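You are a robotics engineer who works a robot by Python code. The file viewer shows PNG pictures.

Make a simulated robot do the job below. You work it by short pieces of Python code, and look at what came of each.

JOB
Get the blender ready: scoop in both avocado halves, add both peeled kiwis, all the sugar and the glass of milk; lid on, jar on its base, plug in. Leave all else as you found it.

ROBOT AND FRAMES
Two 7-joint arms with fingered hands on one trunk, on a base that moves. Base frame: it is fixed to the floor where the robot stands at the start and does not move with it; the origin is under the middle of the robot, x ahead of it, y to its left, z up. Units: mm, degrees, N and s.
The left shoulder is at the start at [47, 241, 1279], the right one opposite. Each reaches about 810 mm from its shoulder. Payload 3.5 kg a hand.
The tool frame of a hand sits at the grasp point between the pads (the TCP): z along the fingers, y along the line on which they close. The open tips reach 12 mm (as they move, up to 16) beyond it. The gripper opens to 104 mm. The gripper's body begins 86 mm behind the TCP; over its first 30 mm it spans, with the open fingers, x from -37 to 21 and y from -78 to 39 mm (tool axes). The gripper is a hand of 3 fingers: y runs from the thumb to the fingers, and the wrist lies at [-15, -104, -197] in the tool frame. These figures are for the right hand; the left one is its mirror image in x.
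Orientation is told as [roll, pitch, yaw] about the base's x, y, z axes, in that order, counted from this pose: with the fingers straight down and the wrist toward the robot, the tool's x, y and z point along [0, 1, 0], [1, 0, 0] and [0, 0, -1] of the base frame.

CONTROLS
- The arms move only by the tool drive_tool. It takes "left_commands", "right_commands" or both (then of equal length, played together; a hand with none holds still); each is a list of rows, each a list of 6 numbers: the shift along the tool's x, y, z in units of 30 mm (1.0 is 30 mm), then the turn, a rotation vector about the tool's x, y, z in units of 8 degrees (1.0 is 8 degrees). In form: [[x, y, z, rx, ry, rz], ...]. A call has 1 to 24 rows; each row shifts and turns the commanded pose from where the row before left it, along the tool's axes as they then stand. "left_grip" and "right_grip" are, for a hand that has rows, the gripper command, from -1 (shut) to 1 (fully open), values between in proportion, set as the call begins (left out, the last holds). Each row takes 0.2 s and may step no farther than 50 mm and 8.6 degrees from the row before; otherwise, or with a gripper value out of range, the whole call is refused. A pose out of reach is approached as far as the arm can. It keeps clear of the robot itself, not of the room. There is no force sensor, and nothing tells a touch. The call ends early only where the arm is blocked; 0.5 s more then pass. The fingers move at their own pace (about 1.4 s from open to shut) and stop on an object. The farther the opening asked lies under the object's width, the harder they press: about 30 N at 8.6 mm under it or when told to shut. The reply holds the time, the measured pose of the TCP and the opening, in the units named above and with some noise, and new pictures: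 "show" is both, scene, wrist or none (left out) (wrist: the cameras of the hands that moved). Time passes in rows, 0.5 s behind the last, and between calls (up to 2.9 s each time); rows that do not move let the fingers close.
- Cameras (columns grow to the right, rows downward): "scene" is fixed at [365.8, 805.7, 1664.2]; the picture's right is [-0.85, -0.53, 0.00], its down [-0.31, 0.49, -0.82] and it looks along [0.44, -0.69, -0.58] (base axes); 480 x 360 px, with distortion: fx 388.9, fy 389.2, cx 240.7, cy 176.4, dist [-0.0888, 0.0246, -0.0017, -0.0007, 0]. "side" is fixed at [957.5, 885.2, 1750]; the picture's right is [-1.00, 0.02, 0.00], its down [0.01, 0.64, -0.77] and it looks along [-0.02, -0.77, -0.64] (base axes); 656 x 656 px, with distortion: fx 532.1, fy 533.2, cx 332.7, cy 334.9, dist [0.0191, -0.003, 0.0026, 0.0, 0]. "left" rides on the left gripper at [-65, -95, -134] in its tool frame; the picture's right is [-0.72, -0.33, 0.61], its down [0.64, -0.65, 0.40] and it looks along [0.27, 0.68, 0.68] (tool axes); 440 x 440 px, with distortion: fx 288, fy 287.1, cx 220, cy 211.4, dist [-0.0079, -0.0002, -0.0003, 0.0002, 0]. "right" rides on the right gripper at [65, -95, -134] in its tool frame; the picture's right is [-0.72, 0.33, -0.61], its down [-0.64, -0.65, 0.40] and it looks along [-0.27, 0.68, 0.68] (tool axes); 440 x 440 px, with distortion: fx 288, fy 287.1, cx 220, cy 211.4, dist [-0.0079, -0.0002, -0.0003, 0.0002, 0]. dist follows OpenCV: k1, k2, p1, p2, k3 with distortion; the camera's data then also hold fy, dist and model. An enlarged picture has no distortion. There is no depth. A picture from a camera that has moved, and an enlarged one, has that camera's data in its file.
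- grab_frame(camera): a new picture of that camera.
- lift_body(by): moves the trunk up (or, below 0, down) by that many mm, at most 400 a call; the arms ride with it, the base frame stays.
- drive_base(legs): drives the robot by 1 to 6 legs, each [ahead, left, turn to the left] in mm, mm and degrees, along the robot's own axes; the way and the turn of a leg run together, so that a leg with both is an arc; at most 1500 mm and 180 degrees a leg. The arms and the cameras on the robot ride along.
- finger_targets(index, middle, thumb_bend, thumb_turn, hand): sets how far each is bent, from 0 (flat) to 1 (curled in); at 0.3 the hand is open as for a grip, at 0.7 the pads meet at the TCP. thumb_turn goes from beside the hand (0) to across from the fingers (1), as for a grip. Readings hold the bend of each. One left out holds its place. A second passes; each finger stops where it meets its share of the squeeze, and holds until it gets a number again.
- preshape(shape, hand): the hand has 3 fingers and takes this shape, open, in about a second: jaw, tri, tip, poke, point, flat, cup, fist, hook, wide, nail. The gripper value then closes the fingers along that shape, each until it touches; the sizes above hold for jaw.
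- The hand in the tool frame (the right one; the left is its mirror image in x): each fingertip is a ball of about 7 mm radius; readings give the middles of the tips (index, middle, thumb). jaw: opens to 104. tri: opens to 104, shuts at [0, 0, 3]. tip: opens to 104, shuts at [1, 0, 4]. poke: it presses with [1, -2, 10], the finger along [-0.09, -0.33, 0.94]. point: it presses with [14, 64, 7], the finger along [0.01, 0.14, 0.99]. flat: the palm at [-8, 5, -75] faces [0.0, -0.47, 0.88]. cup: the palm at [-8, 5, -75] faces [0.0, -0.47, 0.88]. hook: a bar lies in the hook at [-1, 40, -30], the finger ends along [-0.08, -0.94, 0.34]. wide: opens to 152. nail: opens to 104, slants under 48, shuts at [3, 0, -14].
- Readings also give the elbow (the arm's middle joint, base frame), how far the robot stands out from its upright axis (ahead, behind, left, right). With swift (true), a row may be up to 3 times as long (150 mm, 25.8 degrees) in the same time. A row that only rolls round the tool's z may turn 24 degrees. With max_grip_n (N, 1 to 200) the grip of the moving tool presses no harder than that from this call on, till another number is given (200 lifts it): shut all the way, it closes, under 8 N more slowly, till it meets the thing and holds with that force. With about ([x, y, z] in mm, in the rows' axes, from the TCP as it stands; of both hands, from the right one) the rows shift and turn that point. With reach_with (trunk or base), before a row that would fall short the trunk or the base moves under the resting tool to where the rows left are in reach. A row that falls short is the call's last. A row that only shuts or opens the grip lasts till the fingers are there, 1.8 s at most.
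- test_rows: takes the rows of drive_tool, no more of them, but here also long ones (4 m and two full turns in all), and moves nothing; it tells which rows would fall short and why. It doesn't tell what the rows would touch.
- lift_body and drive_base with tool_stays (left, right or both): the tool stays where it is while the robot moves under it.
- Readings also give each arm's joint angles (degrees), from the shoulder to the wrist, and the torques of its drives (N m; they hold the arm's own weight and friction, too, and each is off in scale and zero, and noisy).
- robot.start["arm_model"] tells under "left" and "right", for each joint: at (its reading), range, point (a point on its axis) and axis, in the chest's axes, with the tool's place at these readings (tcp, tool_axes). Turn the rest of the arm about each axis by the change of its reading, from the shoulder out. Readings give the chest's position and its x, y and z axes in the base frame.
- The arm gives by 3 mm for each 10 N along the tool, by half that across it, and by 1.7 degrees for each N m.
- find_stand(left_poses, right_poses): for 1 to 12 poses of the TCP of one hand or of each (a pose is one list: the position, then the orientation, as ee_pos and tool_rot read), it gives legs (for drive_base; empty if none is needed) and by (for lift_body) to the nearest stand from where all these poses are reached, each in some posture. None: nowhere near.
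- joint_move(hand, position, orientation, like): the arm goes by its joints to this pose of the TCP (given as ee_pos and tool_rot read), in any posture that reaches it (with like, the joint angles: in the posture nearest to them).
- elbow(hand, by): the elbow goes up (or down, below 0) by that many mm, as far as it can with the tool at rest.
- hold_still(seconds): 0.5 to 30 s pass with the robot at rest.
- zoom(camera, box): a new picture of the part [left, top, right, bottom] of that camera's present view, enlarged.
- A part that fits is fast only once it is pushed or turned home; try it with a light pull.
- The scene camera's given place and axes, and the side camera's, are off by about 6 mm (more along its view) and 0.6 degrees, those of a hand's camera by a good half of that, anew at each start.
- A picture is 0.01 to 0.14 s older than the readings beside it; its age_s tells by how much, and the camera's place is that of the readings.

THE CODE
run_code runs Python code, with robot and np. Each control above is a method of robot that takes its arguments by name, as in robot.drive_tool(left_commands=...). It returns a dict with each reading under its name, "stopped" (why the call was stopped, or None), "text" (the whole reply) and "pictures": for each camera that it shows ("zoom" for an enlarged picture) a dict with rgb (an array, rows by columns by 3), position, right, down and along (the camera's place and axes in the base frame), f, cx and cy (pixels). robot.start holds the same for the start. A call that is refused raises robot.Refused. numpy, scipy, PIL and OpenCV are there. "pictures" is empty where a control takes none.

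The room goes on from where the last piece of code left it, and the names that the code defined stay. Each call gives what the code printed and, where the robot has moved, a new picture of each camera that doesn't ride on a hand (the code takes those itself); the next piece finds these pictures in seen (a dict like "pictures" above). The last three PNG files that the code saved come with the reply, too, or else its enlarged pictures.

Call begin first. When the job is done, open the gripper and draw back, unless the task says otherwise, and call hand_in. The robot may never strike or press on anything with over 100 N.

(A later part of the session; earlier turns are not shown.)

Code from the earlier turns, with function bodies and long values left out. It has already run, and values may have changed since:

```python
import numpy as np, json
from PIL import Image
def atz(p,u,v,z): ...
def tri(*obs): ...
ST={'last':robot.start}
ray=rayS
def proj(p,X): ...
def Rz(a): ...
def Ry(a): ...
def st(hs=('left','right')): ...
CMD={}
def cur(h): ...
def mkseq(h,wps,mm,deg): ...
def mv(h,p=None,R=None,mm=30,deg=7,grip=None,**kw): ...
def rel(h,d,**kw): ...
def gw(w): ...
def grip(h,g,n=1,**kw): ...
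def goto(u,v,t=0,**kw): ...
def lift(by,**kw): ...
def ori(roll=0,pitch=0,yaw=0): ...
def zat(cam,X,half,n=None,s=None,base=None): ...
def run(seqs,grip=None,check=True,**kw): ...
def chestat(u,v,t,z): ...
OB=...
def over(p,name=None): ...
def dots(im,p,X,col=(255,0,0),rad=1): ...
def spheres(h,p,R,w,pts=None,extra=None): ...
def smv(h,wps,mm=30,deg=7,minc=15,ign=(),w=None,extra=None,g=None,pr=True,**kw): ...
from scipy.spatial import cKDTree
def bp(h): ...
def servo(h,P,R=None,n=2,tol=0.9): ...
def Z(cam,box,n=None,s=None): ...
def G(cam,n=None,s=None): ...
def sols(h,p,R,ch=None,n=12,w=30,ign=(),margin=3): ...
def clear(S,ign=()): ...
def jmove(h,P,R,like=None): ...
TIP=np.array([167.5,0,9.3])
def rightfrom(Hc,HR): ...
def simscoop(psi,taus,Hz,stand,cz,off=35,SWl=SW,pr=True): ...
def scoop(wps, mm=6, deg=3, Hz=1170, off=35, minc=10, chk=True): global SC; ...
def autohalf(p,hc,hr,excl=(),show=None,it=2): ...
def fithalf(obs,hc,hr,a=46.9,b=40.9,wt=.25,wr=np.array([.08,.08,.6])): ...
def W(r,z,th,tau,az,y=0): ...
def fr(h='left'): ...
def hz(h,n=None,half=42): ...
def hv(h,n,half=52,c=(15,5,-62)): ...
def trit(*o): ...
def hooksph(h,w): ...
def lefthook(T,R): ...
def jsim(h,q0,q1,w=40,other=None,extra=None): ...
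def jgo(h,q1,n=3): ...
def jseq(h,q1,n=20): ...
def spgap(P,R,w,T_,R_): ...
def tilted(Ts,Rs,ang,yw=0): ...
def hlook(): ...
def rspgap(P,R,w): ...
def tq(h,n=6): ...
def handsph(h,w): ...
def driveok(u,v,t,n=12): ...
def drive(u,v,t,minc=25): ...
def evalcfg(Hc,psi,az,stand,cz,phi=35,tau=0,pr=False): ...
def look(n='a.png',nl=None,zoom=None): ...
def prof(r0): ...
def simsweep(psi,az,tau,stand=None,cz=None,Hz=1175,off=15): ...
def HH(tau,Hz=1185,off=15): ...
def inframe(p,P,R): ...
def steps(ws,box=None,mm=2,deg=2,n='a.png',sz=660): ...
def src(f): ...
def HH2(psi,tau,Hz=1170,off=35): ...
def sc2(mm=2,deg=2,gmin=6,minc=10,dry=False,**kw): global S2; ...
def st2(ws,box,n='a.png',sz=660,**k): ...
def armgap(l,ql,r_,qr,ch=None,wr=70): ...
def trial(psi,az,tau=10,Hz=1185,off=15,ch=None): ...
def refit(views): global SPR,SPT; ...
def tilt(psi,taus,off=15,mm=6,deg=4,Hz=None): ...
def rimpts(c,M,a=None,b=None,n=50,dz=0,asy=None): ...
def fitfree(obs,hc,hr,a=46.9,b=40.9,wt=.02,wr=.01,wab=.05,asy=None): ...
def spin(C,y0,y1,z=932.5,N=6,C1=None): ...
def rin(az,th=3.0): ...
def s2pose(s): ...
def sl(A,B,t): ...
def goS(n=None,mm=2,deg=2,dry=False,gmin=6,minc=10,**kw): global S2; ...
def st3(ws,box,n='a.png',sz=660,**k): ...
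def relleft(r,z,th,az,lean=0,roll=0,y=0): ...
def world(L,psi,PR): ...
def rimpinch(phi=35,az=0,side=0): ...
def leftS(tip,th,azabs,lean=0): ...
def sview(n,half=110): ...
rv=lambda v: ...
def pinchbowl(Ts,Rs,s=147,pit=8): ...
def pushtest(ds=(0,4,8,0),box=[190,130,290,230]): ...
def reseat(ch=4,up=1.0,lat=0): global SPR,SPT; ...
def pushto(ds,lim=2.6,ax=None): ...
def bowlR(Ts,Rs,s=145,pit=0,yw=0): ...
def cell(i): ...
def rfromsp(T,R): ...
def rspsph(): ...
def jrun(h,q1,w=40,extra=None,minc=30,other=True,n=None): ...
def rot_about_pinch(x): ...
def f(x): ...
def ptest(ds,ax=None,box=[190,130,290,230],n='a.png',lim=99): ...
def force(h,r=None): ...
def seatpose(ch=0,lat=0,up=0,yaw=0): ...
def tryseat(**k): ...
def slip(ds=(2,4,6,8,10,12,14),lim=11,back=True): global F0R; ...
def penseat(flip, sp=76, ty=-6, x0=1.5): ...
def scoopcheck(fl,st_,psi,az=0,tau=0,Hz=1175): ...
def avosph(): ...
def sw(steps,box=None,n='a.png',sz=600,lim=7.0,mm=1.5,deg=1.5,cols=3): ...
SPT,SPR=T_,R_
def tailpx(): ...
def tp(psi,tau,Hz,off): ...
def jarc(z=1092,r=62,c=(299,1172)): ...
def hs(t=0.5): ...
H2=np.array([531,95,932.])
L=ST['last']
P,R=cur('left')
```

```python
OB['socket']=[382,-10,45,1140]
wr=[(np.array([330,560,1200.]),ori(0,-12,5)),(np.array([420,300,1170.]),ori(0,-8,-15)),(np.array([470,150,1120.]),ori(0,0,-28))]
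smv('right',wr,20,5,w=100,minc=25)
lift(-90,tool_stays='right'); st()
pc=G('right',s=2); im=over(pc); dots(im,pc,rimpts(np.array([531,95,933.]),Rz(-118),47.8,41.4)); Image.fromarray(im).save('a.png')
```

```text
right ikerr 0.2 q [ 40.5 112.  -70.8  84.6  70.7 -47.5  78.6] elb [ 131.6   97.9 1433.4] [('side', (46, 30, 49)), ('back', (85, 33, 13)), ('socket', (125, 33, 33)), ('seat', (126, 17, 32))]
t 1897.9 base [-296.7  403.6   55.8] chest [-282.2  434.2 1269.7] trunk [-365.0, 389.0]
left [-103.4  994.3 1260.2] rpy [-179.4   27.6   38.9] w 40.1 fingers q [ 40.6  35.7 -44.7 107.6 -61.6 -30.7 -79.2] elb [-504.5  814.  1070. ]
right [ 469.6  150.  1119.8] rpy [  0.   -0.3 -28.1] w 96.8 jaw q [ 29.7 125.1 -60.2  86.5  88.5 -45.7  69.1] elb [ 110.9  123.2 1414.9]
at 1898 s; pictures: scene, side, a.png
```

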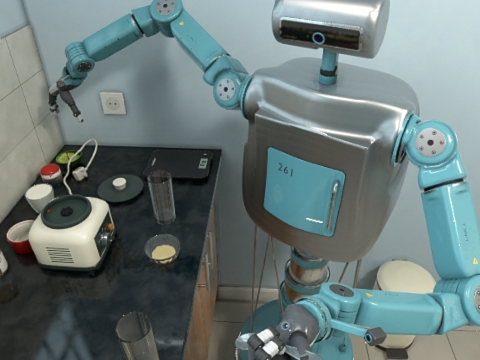

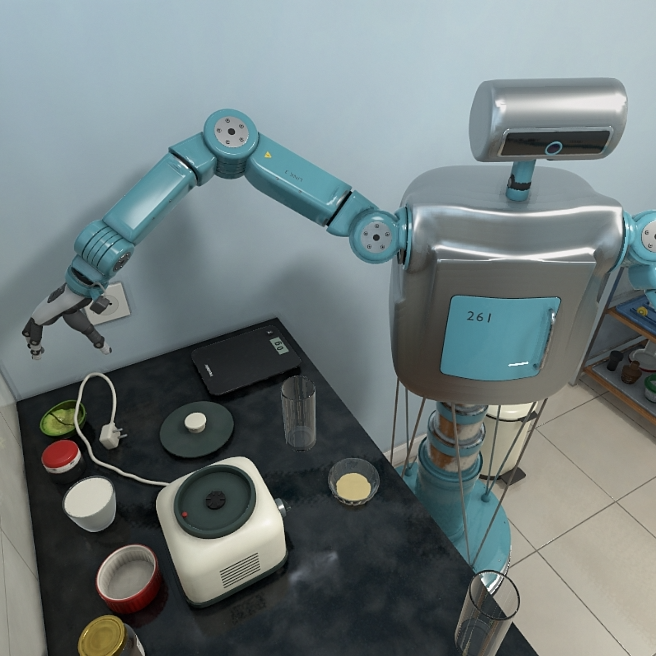

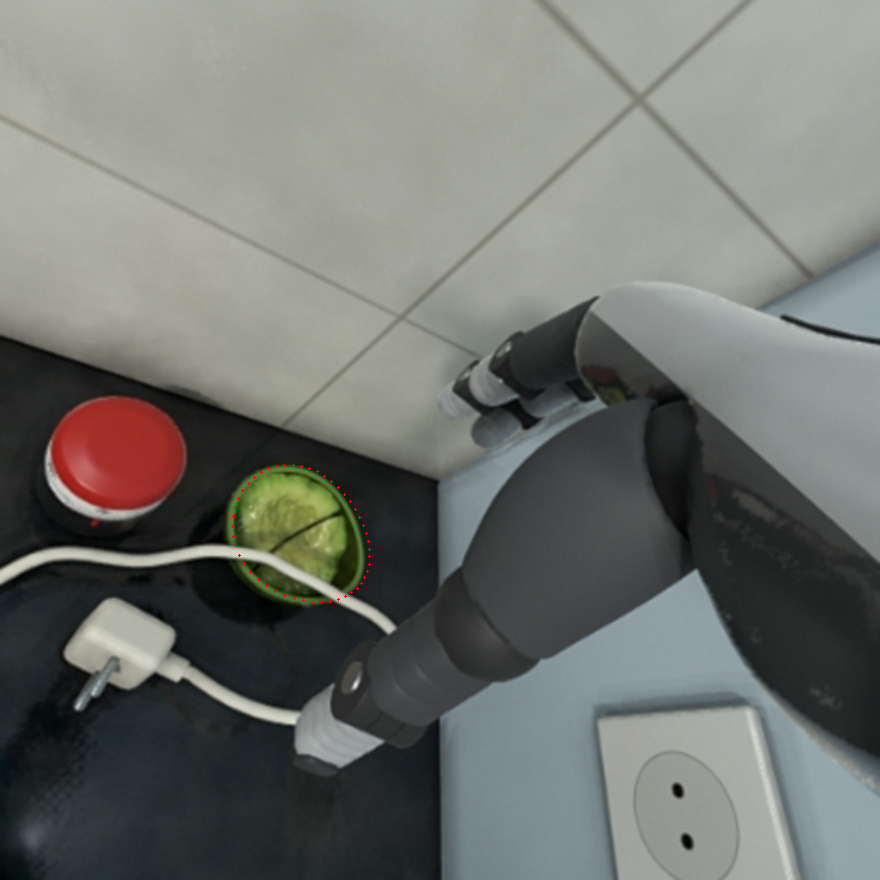

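```python
ZC1=Z('right',[0,190,230,420],'a.png'); ZC2=Z('side',[25,355,155,485],'b.png'); ZC3b=Z('scene',[35,125,115,205],'c.png')
```

```text
at 1901 s; pictures: a.png, b.png, c.png
```

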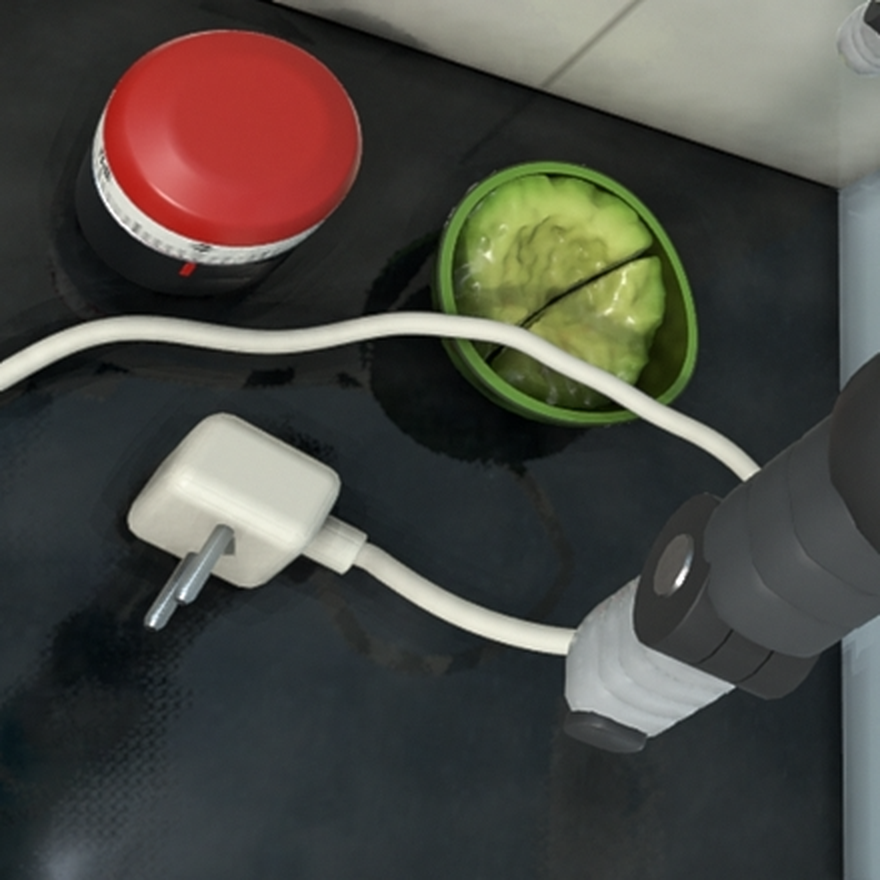

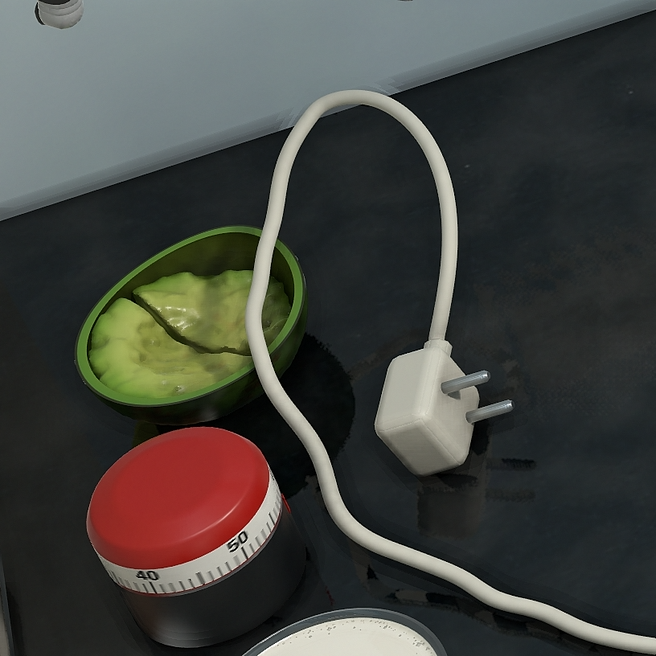

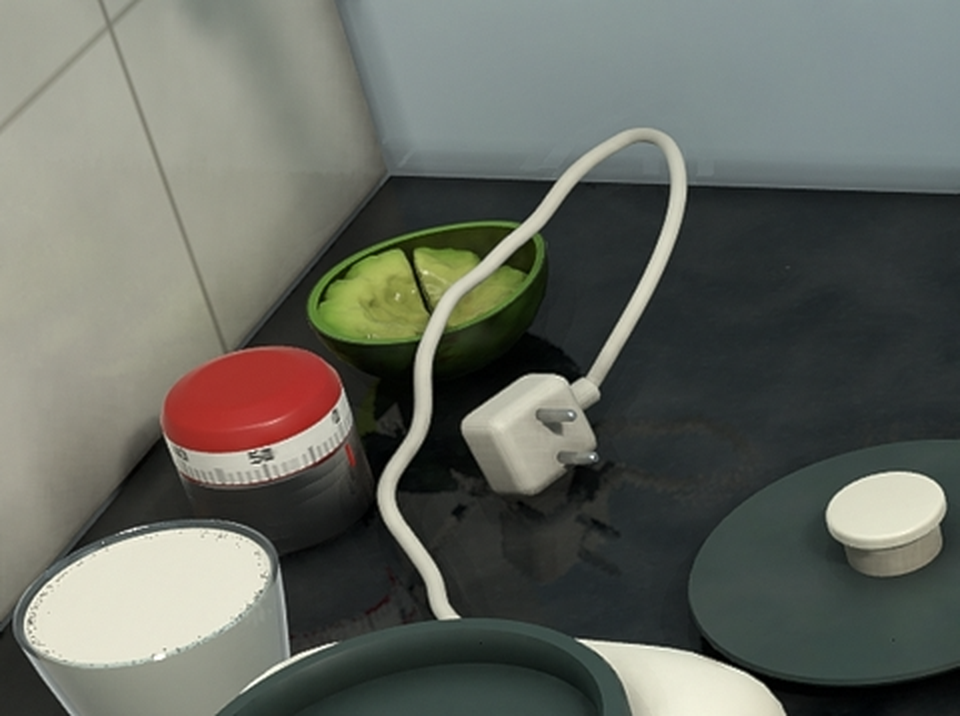

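```python
def dense(P,n=30): P=np.array(P,float); return np.vstack([a+(b-a)*np.linspace(0,1,n,endpoint=False)[:,None] for a,b in zip(P[:-1],P[1:])])
cR_=[(0,376),(60,342),(130,328),(200,334),(270,341),(330,335),(400,323),(460,327),(520,340),(580,371),(640,404),(700,434),(750,472)]
cS_=dense([(600,636),(540,611),(490,596),(440,569),(380,545),(345,520),(325,475),(310,440),(275,395),(258,350),(255,310),(263,260),(276,205),(288,155),(310,118),(350,97),(390,105),(420,132),(442,175),(450,230),(447,290),(438,340)])
cC_=dense([(445,615),(432,570),(400,528),(386,495),(398,465),(420,425),(424,365),(435,325),(455,292),(500,252),(540,217),(570,177),(610,147),(645,135),(672,155),(679,195),(660,255),(625,330),(592,385)])
print(ZC1['position'],ZC2['position'],ZC3b['position'])
for u,v in cR_:
    o,w=ray(ZC1,u,v); zs=np.arange(900,1030,1.); X=o+w*((zs-o[2])/w[2])[:,None]
    d1=cKDTree(cS_).query(proj(ZC2,X))[0]; d2=cKDTree(cC_).query(proj(ZC3b,X))[0]
    i1=[int(zs[i]) for i in range(1,len(zs)-1) if d1[i]<=d1[i-1] and d1[i]<d1[i+1] and d1[i]<6]; i2=[int(zs[i]) for i in range(1,len(zs)-1) if d2[i]<=d2[i-1] and d2[i]<d2[i+1] and d2[i]<8]
    print((u,v),[atz(ZC1,u,v,z).round().tolist() for z in i1],i2)
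Pa_=np.array([(440,270),(445,228),(470,192),(505,168),(545,161),(590,170),(630,193),(665,230),(688,275),(698,325),(693,368),(668,403),(610,424),(560,424),(515,410),(478,382),(452,345)],float)
Pb_=np.array([(76,355),(85,320),(110,290),(150,260),(195,236),(235,226),(280,240),(300,268),(305,298),(290,335),(235,382),(190,400),(140,406),(100,395),(80,375)],float)
HC2,HM2,ab2=fitfree([(ZC1,Pa_),(ZC2,Pb_)],np.array([531,95,934.]),Rz(-118),47.8,41.4,wt=.02,wr=.02,wab=.1)
HC2o,HM2o=HC2.copy(),HM2.copy()
print('plug',tri((ZC1,153,625),(ZC2,511,405)),tri((ZC1,184,598),(ZC2,487,376)),tri((ZC1,358,552),(ZC2,438,343)))
```

```text
[ 414.   251.2 1253.8] [ 463.2 1008.  1749.2] [ -82.7 1248.3 1664.2]
(0, 376) [[491.0, 242.0, 914.0]] [1014]
(60, 342) [[499.0, 233.0, 920.0]] [997]
(130, 328) [[504.0, 219.0, 923.0]] [990]
(200, 334) [[504.0, 203.0, 923.0]] [995]
(270, 341) [[505.0, 185.0, 921.0]] [995]
(330, 335) [[508.0, 170.0, 925.0]] [988]
(400, 323) [[511.0, 154.0, 934.0]] [979]
(460, 327) [[511.0, 138.0, 938.0]] [973]
(520, 340) [[508.0, 122.0, 945.0], [507.0, 124.0, 949.0], [505.0, 126.0, 955.0], [503.0, 128.0, 960.0], [501.0, 131.0, 966.0], [500.0, 133.0, 972.0], [497.0, 136.0, 979.0], [496.0, 139.0, 985.0], [494.0, 140.0, 989.0], [493.0, 142.0, 994.0], [492.0, 144.0, 998.0], [490.0, 146.0, 1003.0], [489.0, 148.0, 1008.0], [487.0, 150.0, 1013.0], [486.0, 152.0, 1018.0], [484.0, 155.0, 1024.0]] [970]
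(580, 371) [[510.0, 86.0, 913.0], [509.0, 88.0, 916.0], [508.0, 89.0, 919.0], [507.0, 91.0, 923.0], [506.0, 93.0, 926.0], [505.0, 95.0, 930.0], [504.0, 97.0, 934.0], [503.0, 98.0, 937.0], [502.0, 100.0, 941.0], [501.0, 102.0, 945.0], [500.0, 104.0, 949.0], [499.0, 106.0, 953.0], [498.0, 107.0, 956.0], [497.0, 109.0, 959.0], [496.0, 111.0, 963.0], [495.0, 112.0, 966.0], [494.0, 114.0, 969.0], [493.0, 115.0, 972.0], [492.0, 116.0, 975.0], [491.0, 118.0, 979.0], [490.0, 120.0, 982.0], [490.0, 121.0, 985.0], [488.0, 123.0, 989.0], [488.0, 125.0, 992.0], [486.0, 127.0, 996.0], [485.0, 128.0, 1000.0], [484.0, 131.0, 1005.0], [482.0, 133.0, 1010.0], [481.0, 136.0, 1015.0]] [973]
(640, 404) [[504.0, 57.0, 902.0], [503.0, 59.0, 905.0], [502.0, 60.0, 908.0], [501.0, 62.0, 911.0], [501.0, 63.0, 913.0], [500.0, 65.0, 916.0], [499.0, 67.0, 919.0], [499.0, 68.0, 922.0], [498.0, 69.0, 924.0], [498.0, 70.0, 926.0], [497.0, 72.0, 929.0], [496.0, 73.0, 931.0], [496.0, 75.0, 934.0], [495.0, 76.0, 936.0], [494.0, 78.0, 939.0], [494.0, 79.0, 941.0], [493.0, 80.0, 944.0], [493.0, 81.0, 946.0], [492.0, 83.0, 949.0], [491.0, 84.0, 951.0], [490.0, 86.0, 954.0], [490.0, 87.0, 956.0], [489.0, 89.0, 959.0], [489.0, 90.0, 961.0], [488.0, 91.0, 964.0], [487.0, 93.0, 967.0], [487.0, 94.0, 969.0], [486.0, 96.0, 973.0], [485.0, 98.0, 976.0], [484.0, 100.0, 979.0], [483.0, 102.0, 983.0], [482.0, 103.0, 986.0], [482.0, 105.0, 989.0], [481.0, 107.0, 993.0], [480.0, 109.0, 996.0], [479.0, 111.0, 1000.0], [478.0, 113.0, 1004.0], [477.0, 115.0, 1007.0], [476.0, 117.0, 1011.0]] [981]
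(700, 434) [[494.0, 35.0, 907.0], [494.0, 36.0, 909.0], [493.0, 38.0, 911.0], [493.0, 39.0, 913.0], [492.0, 40.0, 915.0], [492.0, 41.0, 917.0], [491.0, 43.0, 919.0], [491.0, 44.0, 921.0], [490.0, 45.0, 923.0], [490.0, 46.0, 925.0], [489.0, 48.0, 927.0], [489.0, 49.0, 929.0], [488.0, 52.0, 934.0], [487.0, 53.0, 936.0], [487.0, 55.0, 939.0], [486.0, 56.0, 941.0], [485.0, 59.0, 946.0], [484.0, 63.0, 951.0], [483.0, 66.0, 956.0], [482.0, 69.0, 961.0], [481.0, 71.0, 964.0], [480.0, 72.0, 966.0], [480.0, 74.0, 969.0], [479.0, 77.0, 974.0], [478.0, 79.0, 977.0], [477.0, 82.0, 982.0]] [984]
(750, 472) [[478.0, 29.0, 930.0], [477.0, 31.0, 932.0], [477.0, 32.0, 934.0], [477.0, 33.0, 936.0], [476.0, 35.0, 938.0], [473.0, 46.0, 954.0]] [920, 983]
c [528.6  98.6 934. ] head -115.7 n [-0. -0.  1.] ab 48.1 42.2 dx [-2.  -3.8 -0.   0.   1.1  2.3] rms 0.56
plug (array([434.6, 197.2, 916.6]), [0.0, 0.0]) (array([439. , 194.9, 934.4]), [0.1, 0.1]) (array([450.9, 152.4, 920.1]), [0.5, 0.5])
at 1901 s; pictures: none, as the robot has not moved
```

```python
st()
import inspect
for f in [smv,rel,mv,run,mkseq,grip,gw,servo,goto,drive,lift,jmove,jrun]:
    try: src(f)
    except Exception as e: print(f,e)
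```

```text
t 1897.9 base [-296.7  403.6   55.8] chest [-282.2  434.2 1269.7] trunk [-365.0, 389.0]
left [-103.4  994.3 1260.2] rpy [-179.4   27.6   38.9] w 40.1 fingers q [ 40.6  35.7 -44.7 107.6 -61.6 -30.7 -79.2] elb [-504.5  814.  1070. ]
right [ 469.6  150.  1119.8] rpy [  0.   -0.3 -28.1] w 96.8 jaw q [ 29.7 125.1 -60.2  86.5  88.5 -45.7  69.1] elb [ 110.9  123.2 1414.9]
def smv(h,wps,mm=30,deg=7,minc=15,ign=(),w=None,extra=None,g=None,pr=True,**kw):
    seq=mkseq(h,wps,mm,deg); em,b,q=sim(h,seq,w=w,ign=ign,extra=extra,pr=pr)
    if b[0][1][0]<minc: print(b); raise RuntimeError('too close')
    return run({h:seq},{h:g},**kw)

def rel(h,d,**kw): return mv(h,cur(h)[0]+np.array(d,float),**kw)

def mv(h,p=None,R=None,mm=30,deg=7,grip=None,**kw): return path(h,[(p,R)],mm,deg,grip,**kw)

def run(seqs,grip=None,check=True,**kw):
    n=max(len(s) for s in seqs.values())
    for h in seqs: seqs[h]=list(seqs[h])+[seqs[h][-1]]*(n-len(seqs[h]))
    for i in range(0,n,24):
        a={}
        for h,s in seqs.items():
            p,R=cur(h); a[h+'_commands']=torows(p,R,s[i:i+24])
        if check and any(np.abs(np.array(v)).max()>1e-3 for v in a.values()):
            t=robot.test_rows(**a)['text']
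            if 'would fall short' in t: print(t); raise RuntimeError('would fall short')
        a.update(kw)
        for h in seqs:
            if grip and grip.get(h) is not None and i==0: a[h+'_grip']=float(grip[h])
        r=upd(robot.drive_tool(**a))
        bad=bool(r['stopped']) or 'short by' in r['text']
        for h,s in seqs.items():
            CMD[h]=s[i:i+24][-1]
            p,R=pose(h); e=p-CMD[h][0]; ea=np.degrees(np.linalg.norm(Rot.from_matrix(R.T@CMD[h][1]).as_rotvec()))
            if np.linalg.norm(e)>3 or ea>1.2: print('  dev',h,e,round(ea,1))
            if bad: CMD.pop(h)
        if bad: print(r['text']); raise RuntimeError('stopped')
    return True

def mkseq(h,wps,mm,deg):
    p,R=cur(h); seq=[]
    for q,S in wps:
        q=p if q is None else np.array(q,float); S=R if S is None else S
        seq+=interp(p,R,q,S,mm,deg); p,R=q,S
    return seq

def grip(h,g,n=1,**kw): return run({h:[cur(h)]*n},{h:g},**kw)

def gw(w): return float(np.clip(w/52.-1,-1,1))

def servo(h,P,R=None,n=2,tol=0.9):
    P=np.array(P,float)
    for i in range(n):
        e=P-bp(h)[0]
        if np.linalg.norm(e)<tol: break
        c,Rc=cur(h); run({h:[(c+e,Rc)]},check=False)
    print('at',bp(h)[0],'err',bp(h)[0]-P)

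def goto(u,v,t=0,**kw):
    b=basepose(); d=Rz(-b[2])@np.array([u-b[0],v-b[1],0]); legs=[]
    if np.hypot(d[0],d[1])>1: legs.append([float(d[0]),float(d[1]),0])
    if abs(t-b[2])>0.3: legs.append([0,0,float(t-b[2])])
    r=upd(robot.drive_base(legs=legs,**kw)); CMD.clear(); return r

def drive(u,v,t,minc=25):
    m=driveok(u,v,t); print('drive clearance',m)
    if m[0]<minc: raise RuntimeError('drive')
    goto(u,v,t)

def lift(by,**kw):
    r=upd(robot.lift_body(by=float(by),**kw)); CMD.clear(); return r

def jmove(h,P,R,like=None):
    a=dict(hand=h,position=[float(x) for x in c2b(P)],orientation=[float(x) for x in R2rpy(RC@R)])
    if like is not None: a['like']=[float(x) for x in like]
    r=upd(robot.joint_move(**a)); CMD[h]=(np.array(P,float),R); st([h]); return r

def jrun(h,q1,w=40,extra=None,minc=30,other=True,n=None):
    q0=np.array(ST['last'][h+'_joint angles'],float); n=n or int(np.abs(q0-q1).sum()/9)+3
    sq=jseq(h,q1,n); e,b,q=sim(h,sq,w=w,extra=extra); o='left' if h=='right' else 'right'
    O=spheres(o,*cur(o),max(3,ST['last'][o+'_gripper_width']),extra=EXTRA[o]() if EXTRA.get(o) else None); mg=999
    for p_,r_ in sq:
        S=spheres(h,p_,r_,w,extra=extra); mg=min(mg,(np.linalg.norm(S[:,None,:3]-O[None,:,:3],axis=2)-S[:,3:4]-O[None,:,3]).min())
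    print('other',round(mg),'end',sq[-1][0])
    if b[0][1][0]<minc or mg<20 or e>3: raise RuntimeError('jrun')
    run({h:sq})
at 1901 s; pictures: none, as the robot has not moved
```

```python
p1=zat('right',HC2,70,'a.png'); p2=zat('side',HC2,45,'b.png'); p3=G('right','c.png',2)
print(HC2,HM2); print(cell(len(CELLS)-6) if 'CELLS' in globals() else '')
```

```text
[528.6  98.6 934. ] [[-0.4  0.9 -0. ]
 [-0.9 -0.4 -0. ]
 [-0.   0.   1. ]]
at 1904 s; pictures: a.png, b.png, c.png
```

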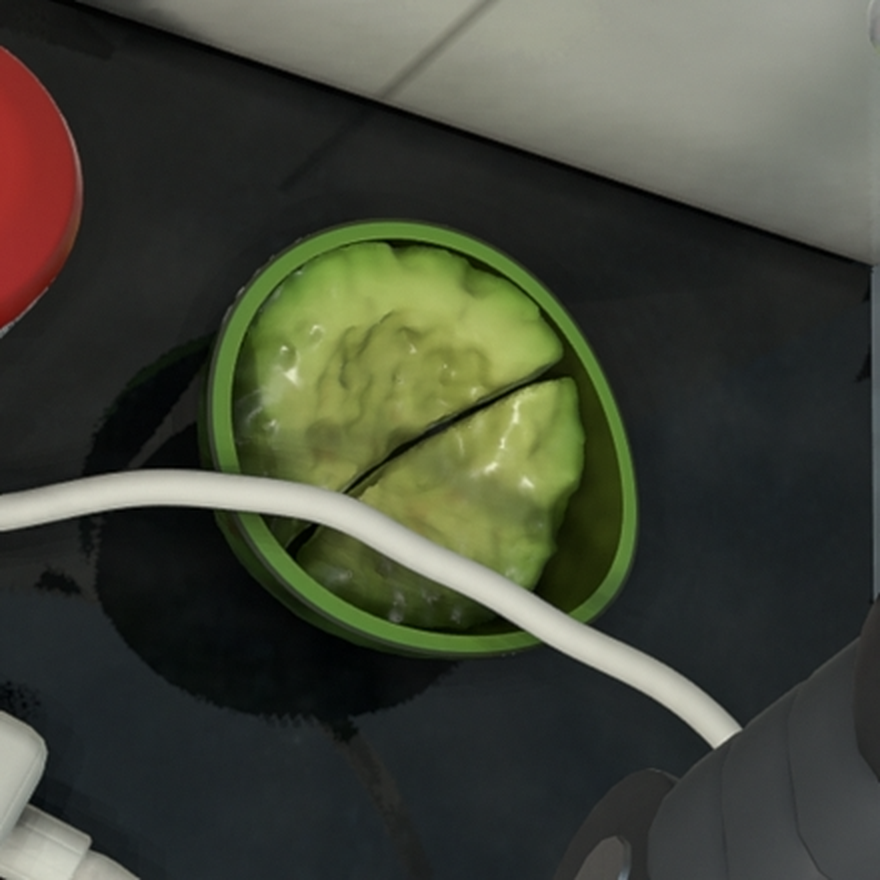

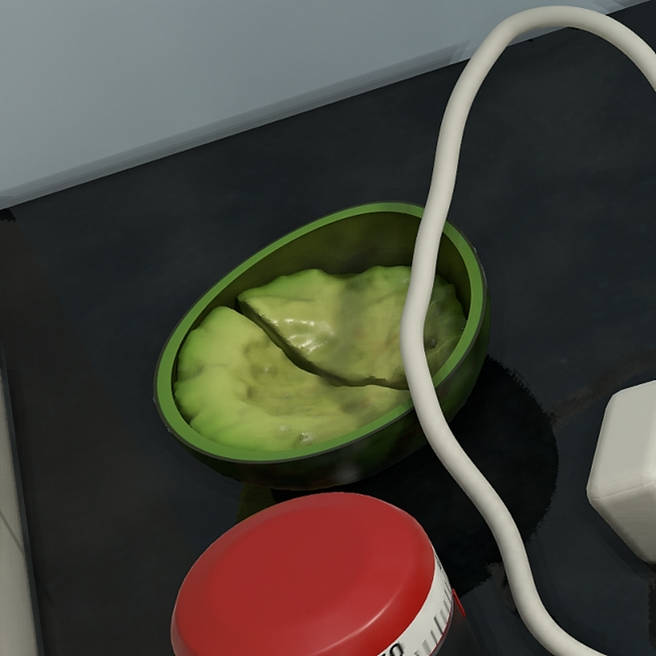

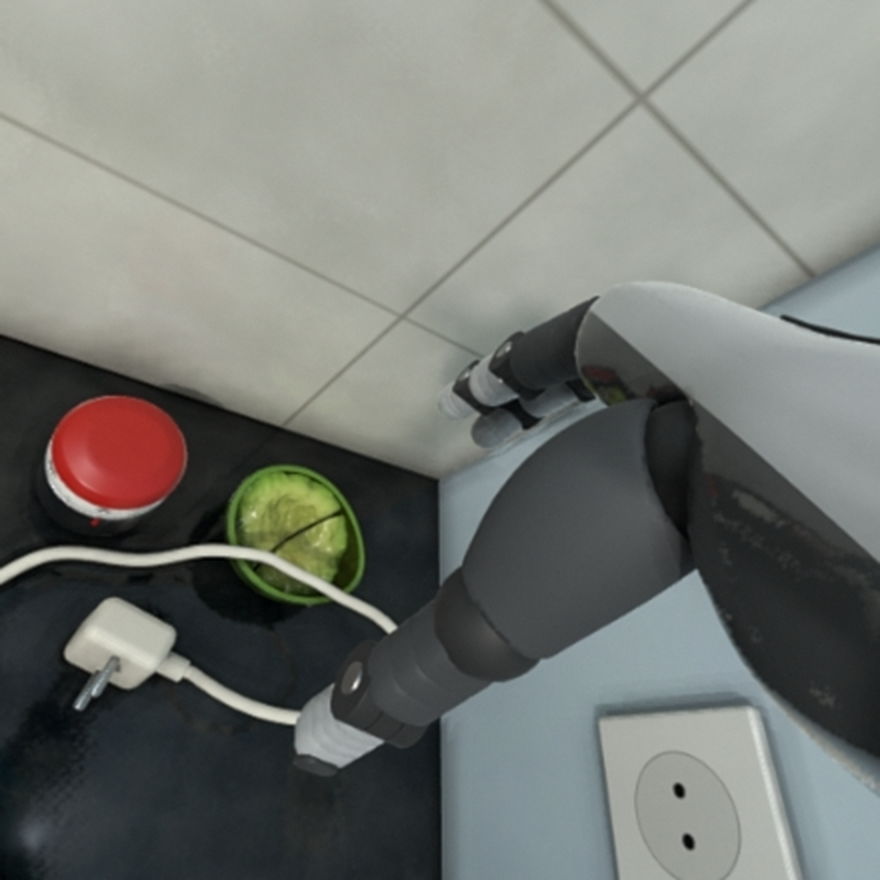

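```python
PC1,PC2,PC3=p1,p2,p3
def curve(pts,n=200):
    pts=np.array(pts,float); t=np.r_[0,np.cumsum(np.linalg.norm(np.diff(pts,axis=0),axis=1))]
    from scipy.interpolate import CubicSpline
    return CubicSpline(t,pts)(np.linspace(0,t[-1],n))
cs=curve([(580,655),(535,620),(515,545),(480,490),(440,440),(415,370),(417,300),(435,210),(450,125),(485,55),(540,18),(600,22),(650,60)])
for uv in [(5,510),(90,490),(170,485),(240,492),(320,505),(400,543),(480,585),(560,630),(650,675),(725,735)]:
    best=min(((tri((p1,*uv),(p2,*c))) for c in cs),key=lambda x:sum(x[1]))
    print(uv,best)
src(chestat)
for b in [None,(-300,330,56),(-300,420,30),(-300,420,0),(-300,480,0),(-300,420,-20)]:
  ch=None if b is None else chestat(*b,1270)
  for yaw in (-116,-100,-85):
    for tilt in (0,15,30):
        R=Ry(-tilt)@ori(0,0,yaw)
        s=sols('right',[528.6,98.6,933],R,ch,n=8,w=104,ign=('avo2',))
        if s: print(b,yaw,tilt,[(x[0],x[1],x[2]) for x in s[:1]],R[:,2])
```

```text
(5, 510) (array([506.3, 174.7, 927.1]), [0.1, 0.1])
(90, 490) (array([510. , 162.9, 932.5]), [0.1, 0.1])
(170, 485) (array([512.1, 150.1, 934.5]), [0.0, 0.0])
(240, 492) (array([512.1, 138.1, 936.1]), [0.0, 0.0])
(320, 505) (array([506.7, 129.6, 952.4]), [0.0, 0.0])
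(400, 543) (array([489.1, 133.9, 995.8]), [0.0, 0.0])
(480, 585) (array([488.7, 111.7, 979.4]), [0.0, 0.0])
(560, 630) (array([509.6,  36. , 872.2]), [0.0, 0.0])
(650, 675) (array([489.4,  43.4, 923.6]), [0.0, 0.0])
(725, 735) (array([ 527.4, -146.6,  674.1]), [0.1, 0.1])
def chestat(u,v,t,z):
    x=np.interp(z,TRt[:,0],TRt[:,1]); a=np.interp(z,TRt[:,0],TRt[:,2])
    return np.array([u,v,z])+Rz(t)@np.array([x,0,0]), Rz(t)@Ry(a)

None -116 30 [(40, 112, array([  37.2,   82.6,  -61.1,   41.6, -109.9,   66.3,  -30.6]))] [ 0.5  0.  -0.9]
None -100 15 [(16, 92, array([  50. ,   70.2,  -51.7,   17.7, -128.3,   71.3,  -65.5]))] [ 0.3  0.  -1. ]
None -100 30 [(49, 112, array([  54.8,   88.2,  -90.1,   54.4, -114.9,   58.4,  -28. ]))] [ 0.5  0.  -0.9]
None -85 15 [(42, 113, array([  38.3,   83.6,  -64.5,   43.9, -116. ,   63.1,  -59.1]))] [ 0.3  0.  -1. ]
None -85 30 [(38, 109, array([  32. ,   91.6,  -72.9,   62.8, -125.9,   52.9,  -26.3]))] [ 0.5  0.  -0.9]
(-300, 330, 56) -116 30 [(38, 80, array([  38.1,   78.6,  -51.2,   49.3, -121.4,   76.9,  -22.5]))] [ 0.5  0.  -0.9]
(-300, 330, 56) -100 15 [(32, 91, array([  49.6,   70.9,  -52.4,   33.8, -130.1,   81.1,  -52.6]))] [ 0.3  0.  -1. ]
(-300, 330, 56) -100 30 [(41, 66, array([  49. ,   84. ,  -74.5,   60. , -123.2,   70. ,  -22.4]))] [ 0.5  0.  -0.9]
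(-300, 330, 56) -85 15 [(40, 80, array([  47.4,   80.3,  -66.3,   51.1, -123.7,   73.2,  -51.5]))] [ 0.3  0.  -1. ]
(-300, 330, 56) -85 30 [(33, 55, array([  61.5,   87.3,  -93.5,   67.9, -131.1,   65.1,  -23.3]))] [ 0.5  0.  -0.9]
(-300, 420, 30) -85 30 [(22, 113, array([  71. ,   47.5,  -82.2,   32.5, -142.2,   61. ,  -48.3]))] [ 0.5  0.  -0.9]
at 1904 s; pictures: none, as the robot has not moved
```

```python
smv('right',[((510,105,1040),ori(0,0,-18))],mm=20,deg=5,minc=15,ign=('avo2',),w=30,g=gw(30))
hs(0.5); st(['right'])
p4=zat('right',HC2+[-25,0,15],110,'a.png'); p5=G('right','c.png',2)
print(p4['position'],PC1['position'])
```

```text
right ikerr 0.0 q [ 38.  111.  -73.7  66.6  97.5 -33.2  42.8] elb [ 146.2  118.3 1341.3] [('back', (53, 5, 13)), ('socket', (61, 5, 36)), ('side', (69, 4, 49)), ('timer', (104, 5, 9))]
t 1907.8 base [-296.7  403.6   55.8] chest [-282.2  434.4 1269.6] trunk [-365.0, 389.0]
right [ 508.7  105.1 1040.6] rpy [  0.2   0.3 -17.9] w 29.4 jaw q [ 38.4 111.  -73.7  66.8  97.6 -33.6  42.5] elb [ 144.3  115.2 1342.8]
[ 438.3  194.5 1175. ] [ 414.   251.2 1253.8]
at 1908 s; pictures: scene, side, a.png, c.png
```

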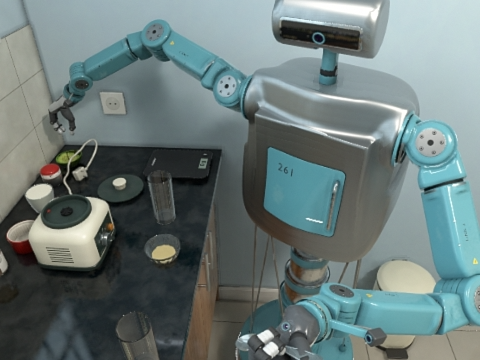

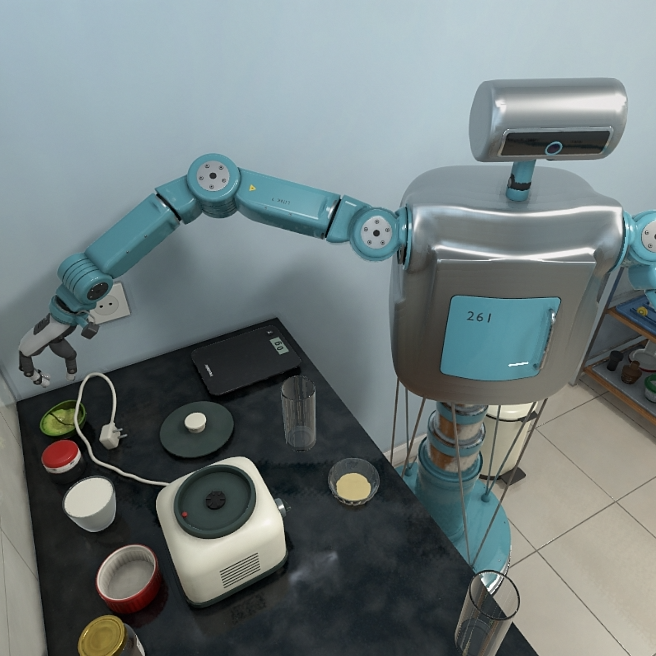

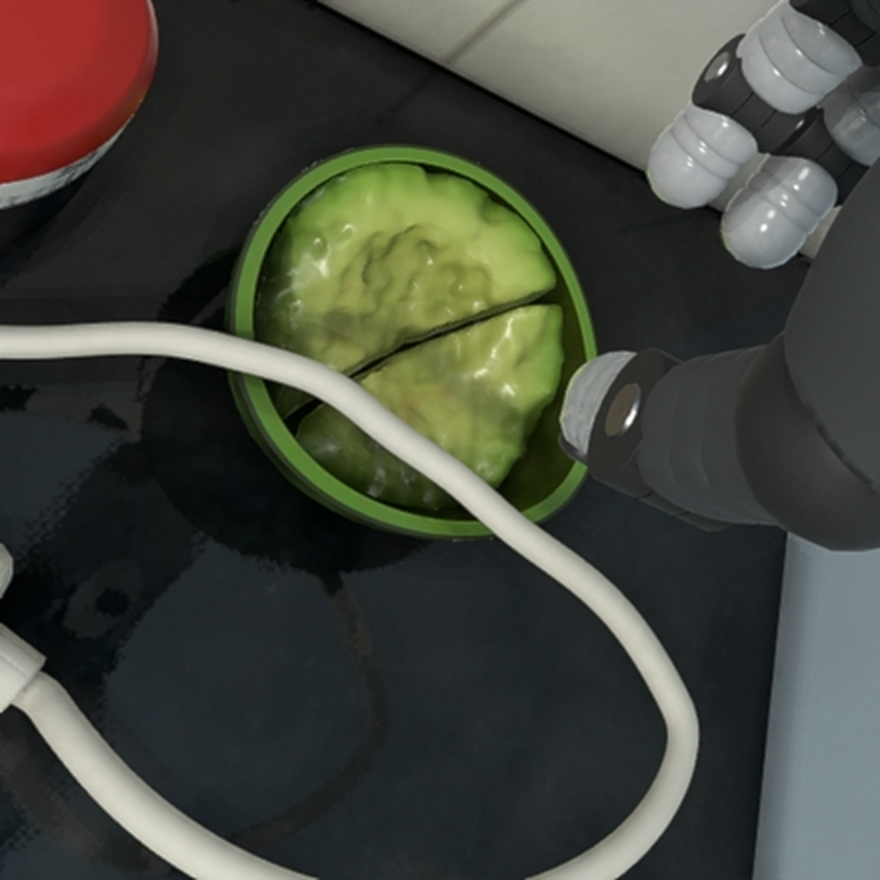

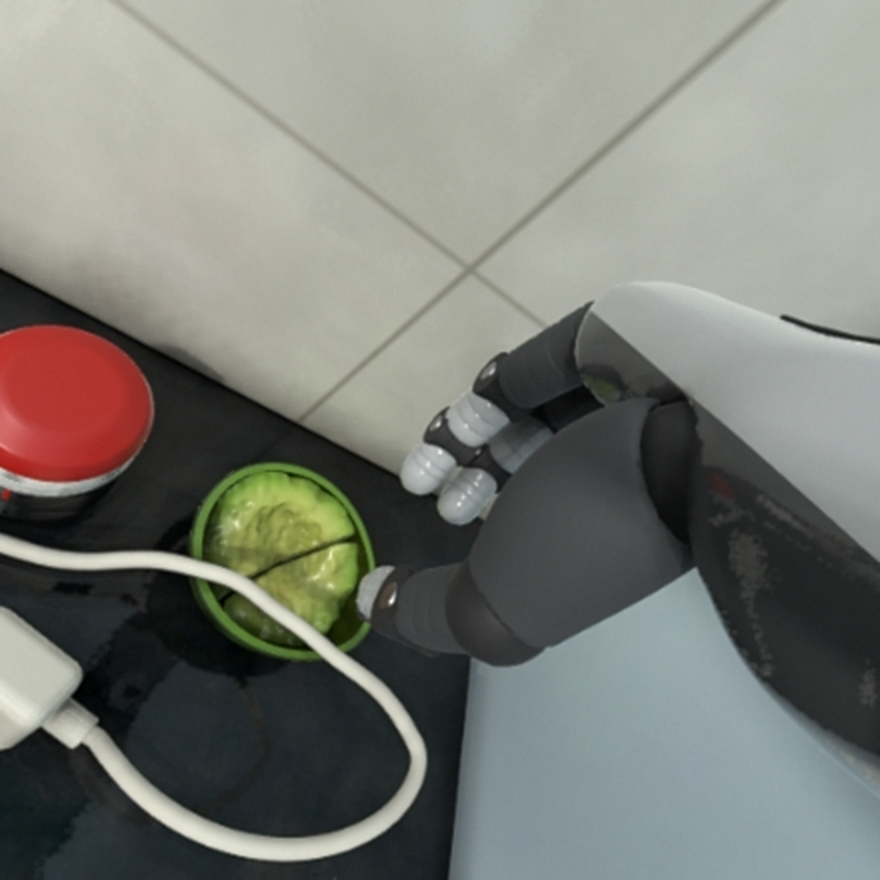

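```python
from scipy import ndimage as ndi
def cordw(p,pts):
    im=np.asarray(p['rgb']).astype(float); g=im[:,:,2]
    c=curve(pts,len(pts)*3); out=[]
    for i in range(1,len(c)-1):
        t=c[i+1]-c[i-1]; t/=np.linalg.norm(t); n=np.array([-t[1],t[0]]); s=np.linspace(-45,45,361)
        v=ndi.map_coordinates(g,[c[i,1]+s*n[1],c[i,0]+s*n[0]],order=1); m=v>105
        if not m[180]: continue
        a=180;b=180
        while a>0 and m[a]: a-=1
        while b<360 and m[b]: b+=1
        A=c[i]+s[a]*n; B=c[i]+s[b]*n; o,w1=ray(p,*A); o,w2=ray(p,*B); out.append((o,(w1+w2)/2,np.arccos(w1@w2),(A+B)/2))
    return out
cw=cordw(p4,[(5,342),(140,339),(240,354),(325,384),(400,440),(470,490),(530,540),(610,605),(668,690),(680,750),(640,825)])
ref=tri((PC1,170,485),(PC2,470,478))[0]
cs=curve([(580,655),(535,620),(515,545),(480,490),(440,440),(415,370),(417,300),(435,210),(450,125),(485,55),(540,18),(600,22),(650,60)])
for o,w,a,uv in cw:
    best=min(((tri((p4,*uv),(PC2,*c))) for c in cs),key=lambda x:sum(x[1]))
    print(uv.round(),round(a*np.linalg.norm(best[0]-o),2),best[0],'| by 7mm:',o+w*7/a)
```

```text
[403. 419.] 10.58 [509.1 101.  929.1] | by 7mm: [ 486.2  132.3 1012.9]
at 1908 s; pictures: none, as the robot has not moved
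```

```python
def cordw(p,pts):
    im=over(p).astype(float); g=im[:,:,2]
    c=curve(pts,len(pts)*2); out=[]
    for i in range(1,len(c)-1):
        t=c[i+1]-c[i-1]; t/=np.linalg.norm(t); n=np.array([-t[1],t[0]]); s=np.linspace(-45,45,361)
        v=ndi.map_coordinates(g,[c[i,1]+s*n[1],c[i,0]+s*n[0]],order=1); m=v>100
        if not m[180]: continue
        a=180;b=180
        while a>0 and m[a]: a-=1
        while b<360 and m[b]: b+=1
        A=c[i]+s[a]*n; B=c[i]+s[b]*n; o,w1=ray(p,*A); o,w2=ray(p,*B); out.append((o,(w1+w2)/2,np.arccos(w1@w2),(A+B)/2))
    return out
cw=cordw(p4,[(5,342),(140,339),(240,354),(325,384),(400,440),(470,490),(530,540),(610,605),(668,690),(680,750),(640,825)])
for o,w,a,uv in cw:
    best=min(((tri((p4,*uv),(PC2,*c))) for c in cs),key=lambda x:sum(x[1]))
    print(uv.round(),round(a*np.linalg.norm(best[0]-o),2),best[0],'| by 7mm:',o+w*7/a)
```

```text
[ 50. 342.] 2.32 [ 465.4  185.6 1077.7] | by 7mm: [519.4 167.8 881.8]
[ 94. 339.] 5.97 [509.1 165.1 928.6] | by 7mm: [521.4 160.  886.3]
[139. 338.] 2.68 [ 470.5  178.3 1067.1] | by 7mm: [522.5 152.2 892.8]
[183. 341.] 6.18 [512.1 150.3 933.1] | by 7mm: [522.1 144.4 900.8]
[227. 351.] 6.1 [512.3 142.1 935. ] | by 7mm: [523.3 134.3 899.3]
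[270. 363.] 6.04 [511.4 134.1 938.7] | by 7mm: [522.9 124.6 901.4]
[313. 377.] 5.71 [505.7 130.1 955.8] | by 7mm: [521.1 115.6 906.4]
[351. 399.] 6.19 [507.7 117.1 941.4] | by 7mm: [517.2 106.8 911. ]
[386. 428.] 6.3 [506.2 105.9 935.3] | by 7mm: [513.9  96.  908.6]
[422. 454.] 6.98 [509.9  86.3 910.2] | by 7mm: [510.1  86.  909.4]
[458. 480.] 7.64 [512.4  65.  886.1] | by 7mm: [506.3  75.8 910.2]
[492. 509.] 8.82 [516.4  35.9 849.3] | by 7mm: [500.3  68.7 916.6]
[526. 538.] 9.93 [519.4   3.1 811.7] | by 7mm: [495.5  59.6 919. ]
[562. 564.] 5.87 [481.9  75.6 966.2] | by 7mm: [490.3  52.7 925.9]
[597. 592.] 5.97 [478.7  65.8 964.4] | by 7mm: [485.8  43.5 927.9]
[627. 625.] 6.12 [474.1  58.2 965. ] | by 7mm: [479.3  38.5 934.7]
[652. 662.] 6.19 [468.6  51.4 965.5] | by 7mm: [472.4  32.8 938.2]
[674. 701.] 6.35 [462.6  44.7 964.8] | by 7mm: [464.9  29.4 943.2]
[682. 746.] 6.06 [454.9  43.4 967.2] | by 7mm: [457.5  20.  934.9]
[669. 787.] 6.09 [447.9  48.6 971.5] | by 7mm: [449.1  26.8 941.1]
at 1908 s; pictures: none, as the robot has not moved
```

```python
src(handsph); print(TIP if not callable(TIP) else '')
RG2=ori(0,0,-25)
smv('right',[((534,96,985),RG2)],mm=15,deg=5,minc=10,ign=('avo2',),w=14,g=gw(14))
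smv('right',[((534,96,958),RG2)],mm=8,deg=5,minc=10,ign=('avo2',),w=14)
hs(0.5); st(['right']); print({k:v for k,v in ST['last'].items() if 'right' in k and 'tip' in k})
p1=zat('right',HC2,130,'a.png'); p2=zat('side',HC2,45,'b.png')
```

```text
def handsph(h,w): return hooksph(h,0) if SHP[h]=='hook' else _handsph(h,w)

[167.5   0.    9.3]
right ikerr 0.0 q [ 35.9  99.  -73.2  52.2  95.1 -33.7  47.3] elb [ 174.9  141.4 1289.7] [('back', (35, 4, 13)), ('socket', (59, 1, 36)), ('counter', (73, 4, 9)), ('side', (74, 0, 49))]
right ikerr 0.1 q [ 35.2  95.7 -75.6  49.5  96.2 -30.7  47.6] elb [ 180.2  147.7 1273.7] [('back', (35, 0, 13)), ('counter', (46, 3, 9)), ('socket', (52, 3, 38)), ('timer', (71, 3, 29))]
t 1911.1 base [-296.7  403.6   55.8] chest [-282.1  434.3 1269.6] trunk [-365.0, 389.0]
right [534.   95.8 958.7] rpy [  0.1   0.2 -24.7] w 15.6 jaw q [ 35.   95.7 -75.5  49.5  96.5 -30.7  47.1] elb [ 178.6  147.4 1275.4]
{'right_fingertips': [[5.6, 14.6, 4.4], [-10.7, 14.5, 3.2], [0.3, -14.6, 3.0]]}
at 1911 s; pictures: scene, side, a.png, b.png
```

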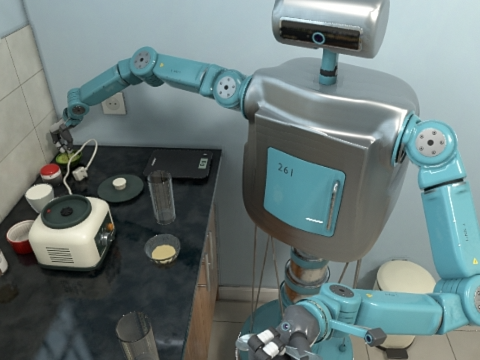

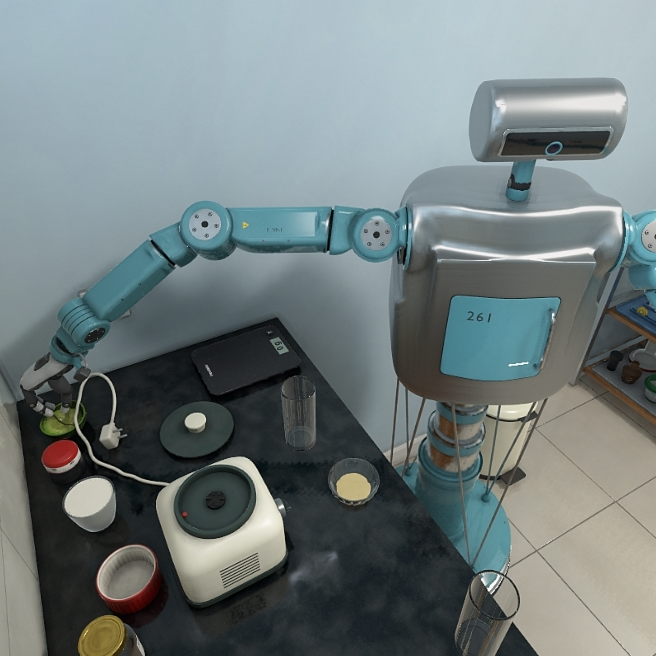

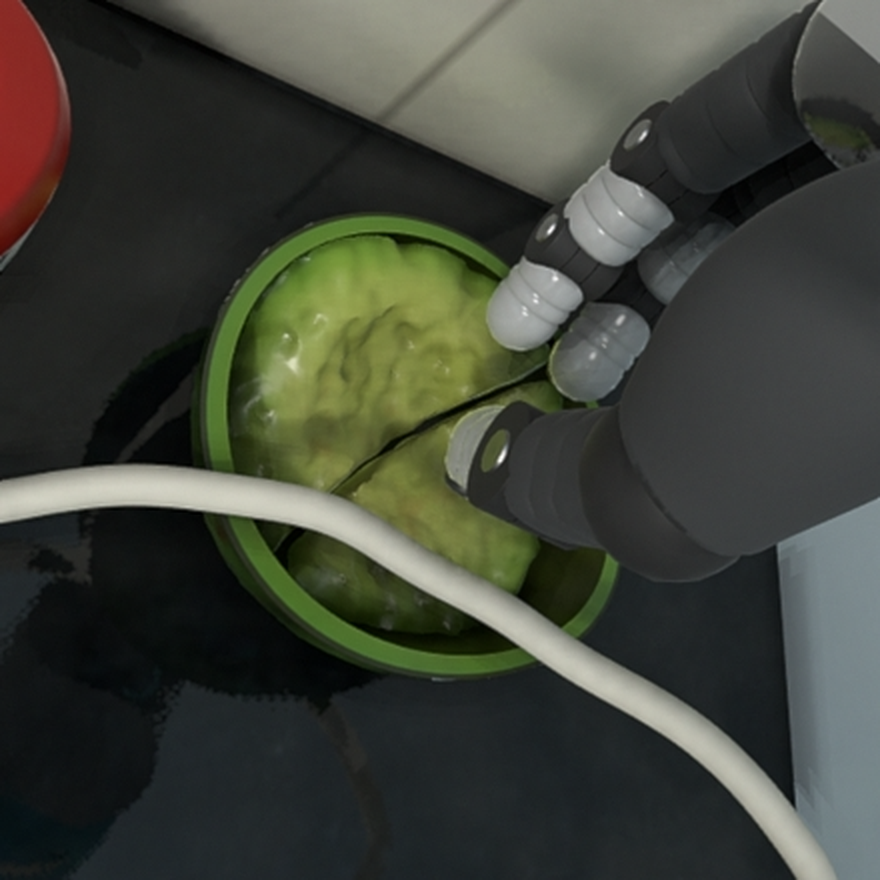

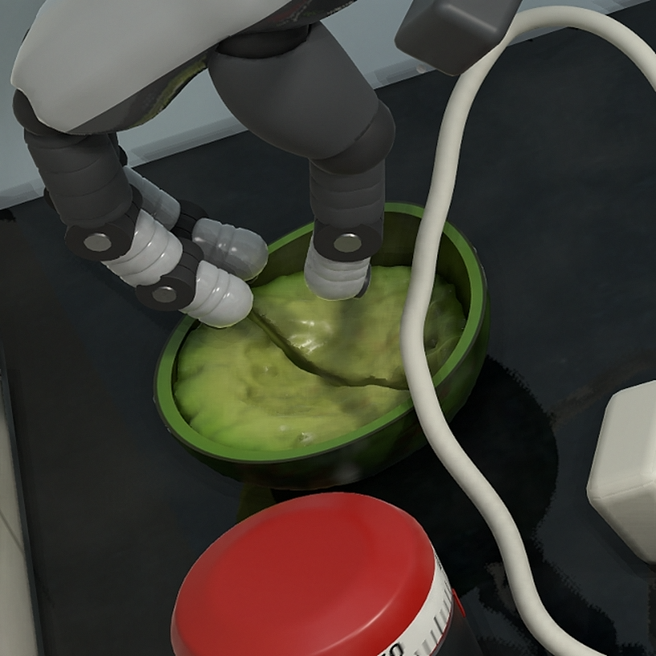

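```python
def tips(h='right'):
    p,R=bp(h); return np.array([p+R@np.array(t) for t in ST['last'][h+'_fingertips']])
mv('right',(532,97,948.5),RG2,mm=5)
for w in (35,55,70):
    grip('right',gw(w),2); print(w,ST['last']['right_fingertips'],tips()[2])
hs(0.5)
p1=zat('right',HC2,130,'a.png'); p2=zat('side',HC2,45,'b.png')
```

```text
35 [[6.0, 24.2, 4.4], [-10.7, 23.7, 4.1], [0.1, -24.8, 3.4]] [508.5 108.  945.1]
55 [[6.6, 34.3, 4.6], [-11.0, 34.1, 3.6], [-0.2, -34.3, 3.2]] [499.8 111.6 945.3]
70 [[6.2, 42.0, 4.3], [-10.9, 41.7, 3.5], [0.5, -44.0, 3.5]] [491.3 116.3 945.1]
at 1916 s; pictures: scene, side, a.png, b.png
```

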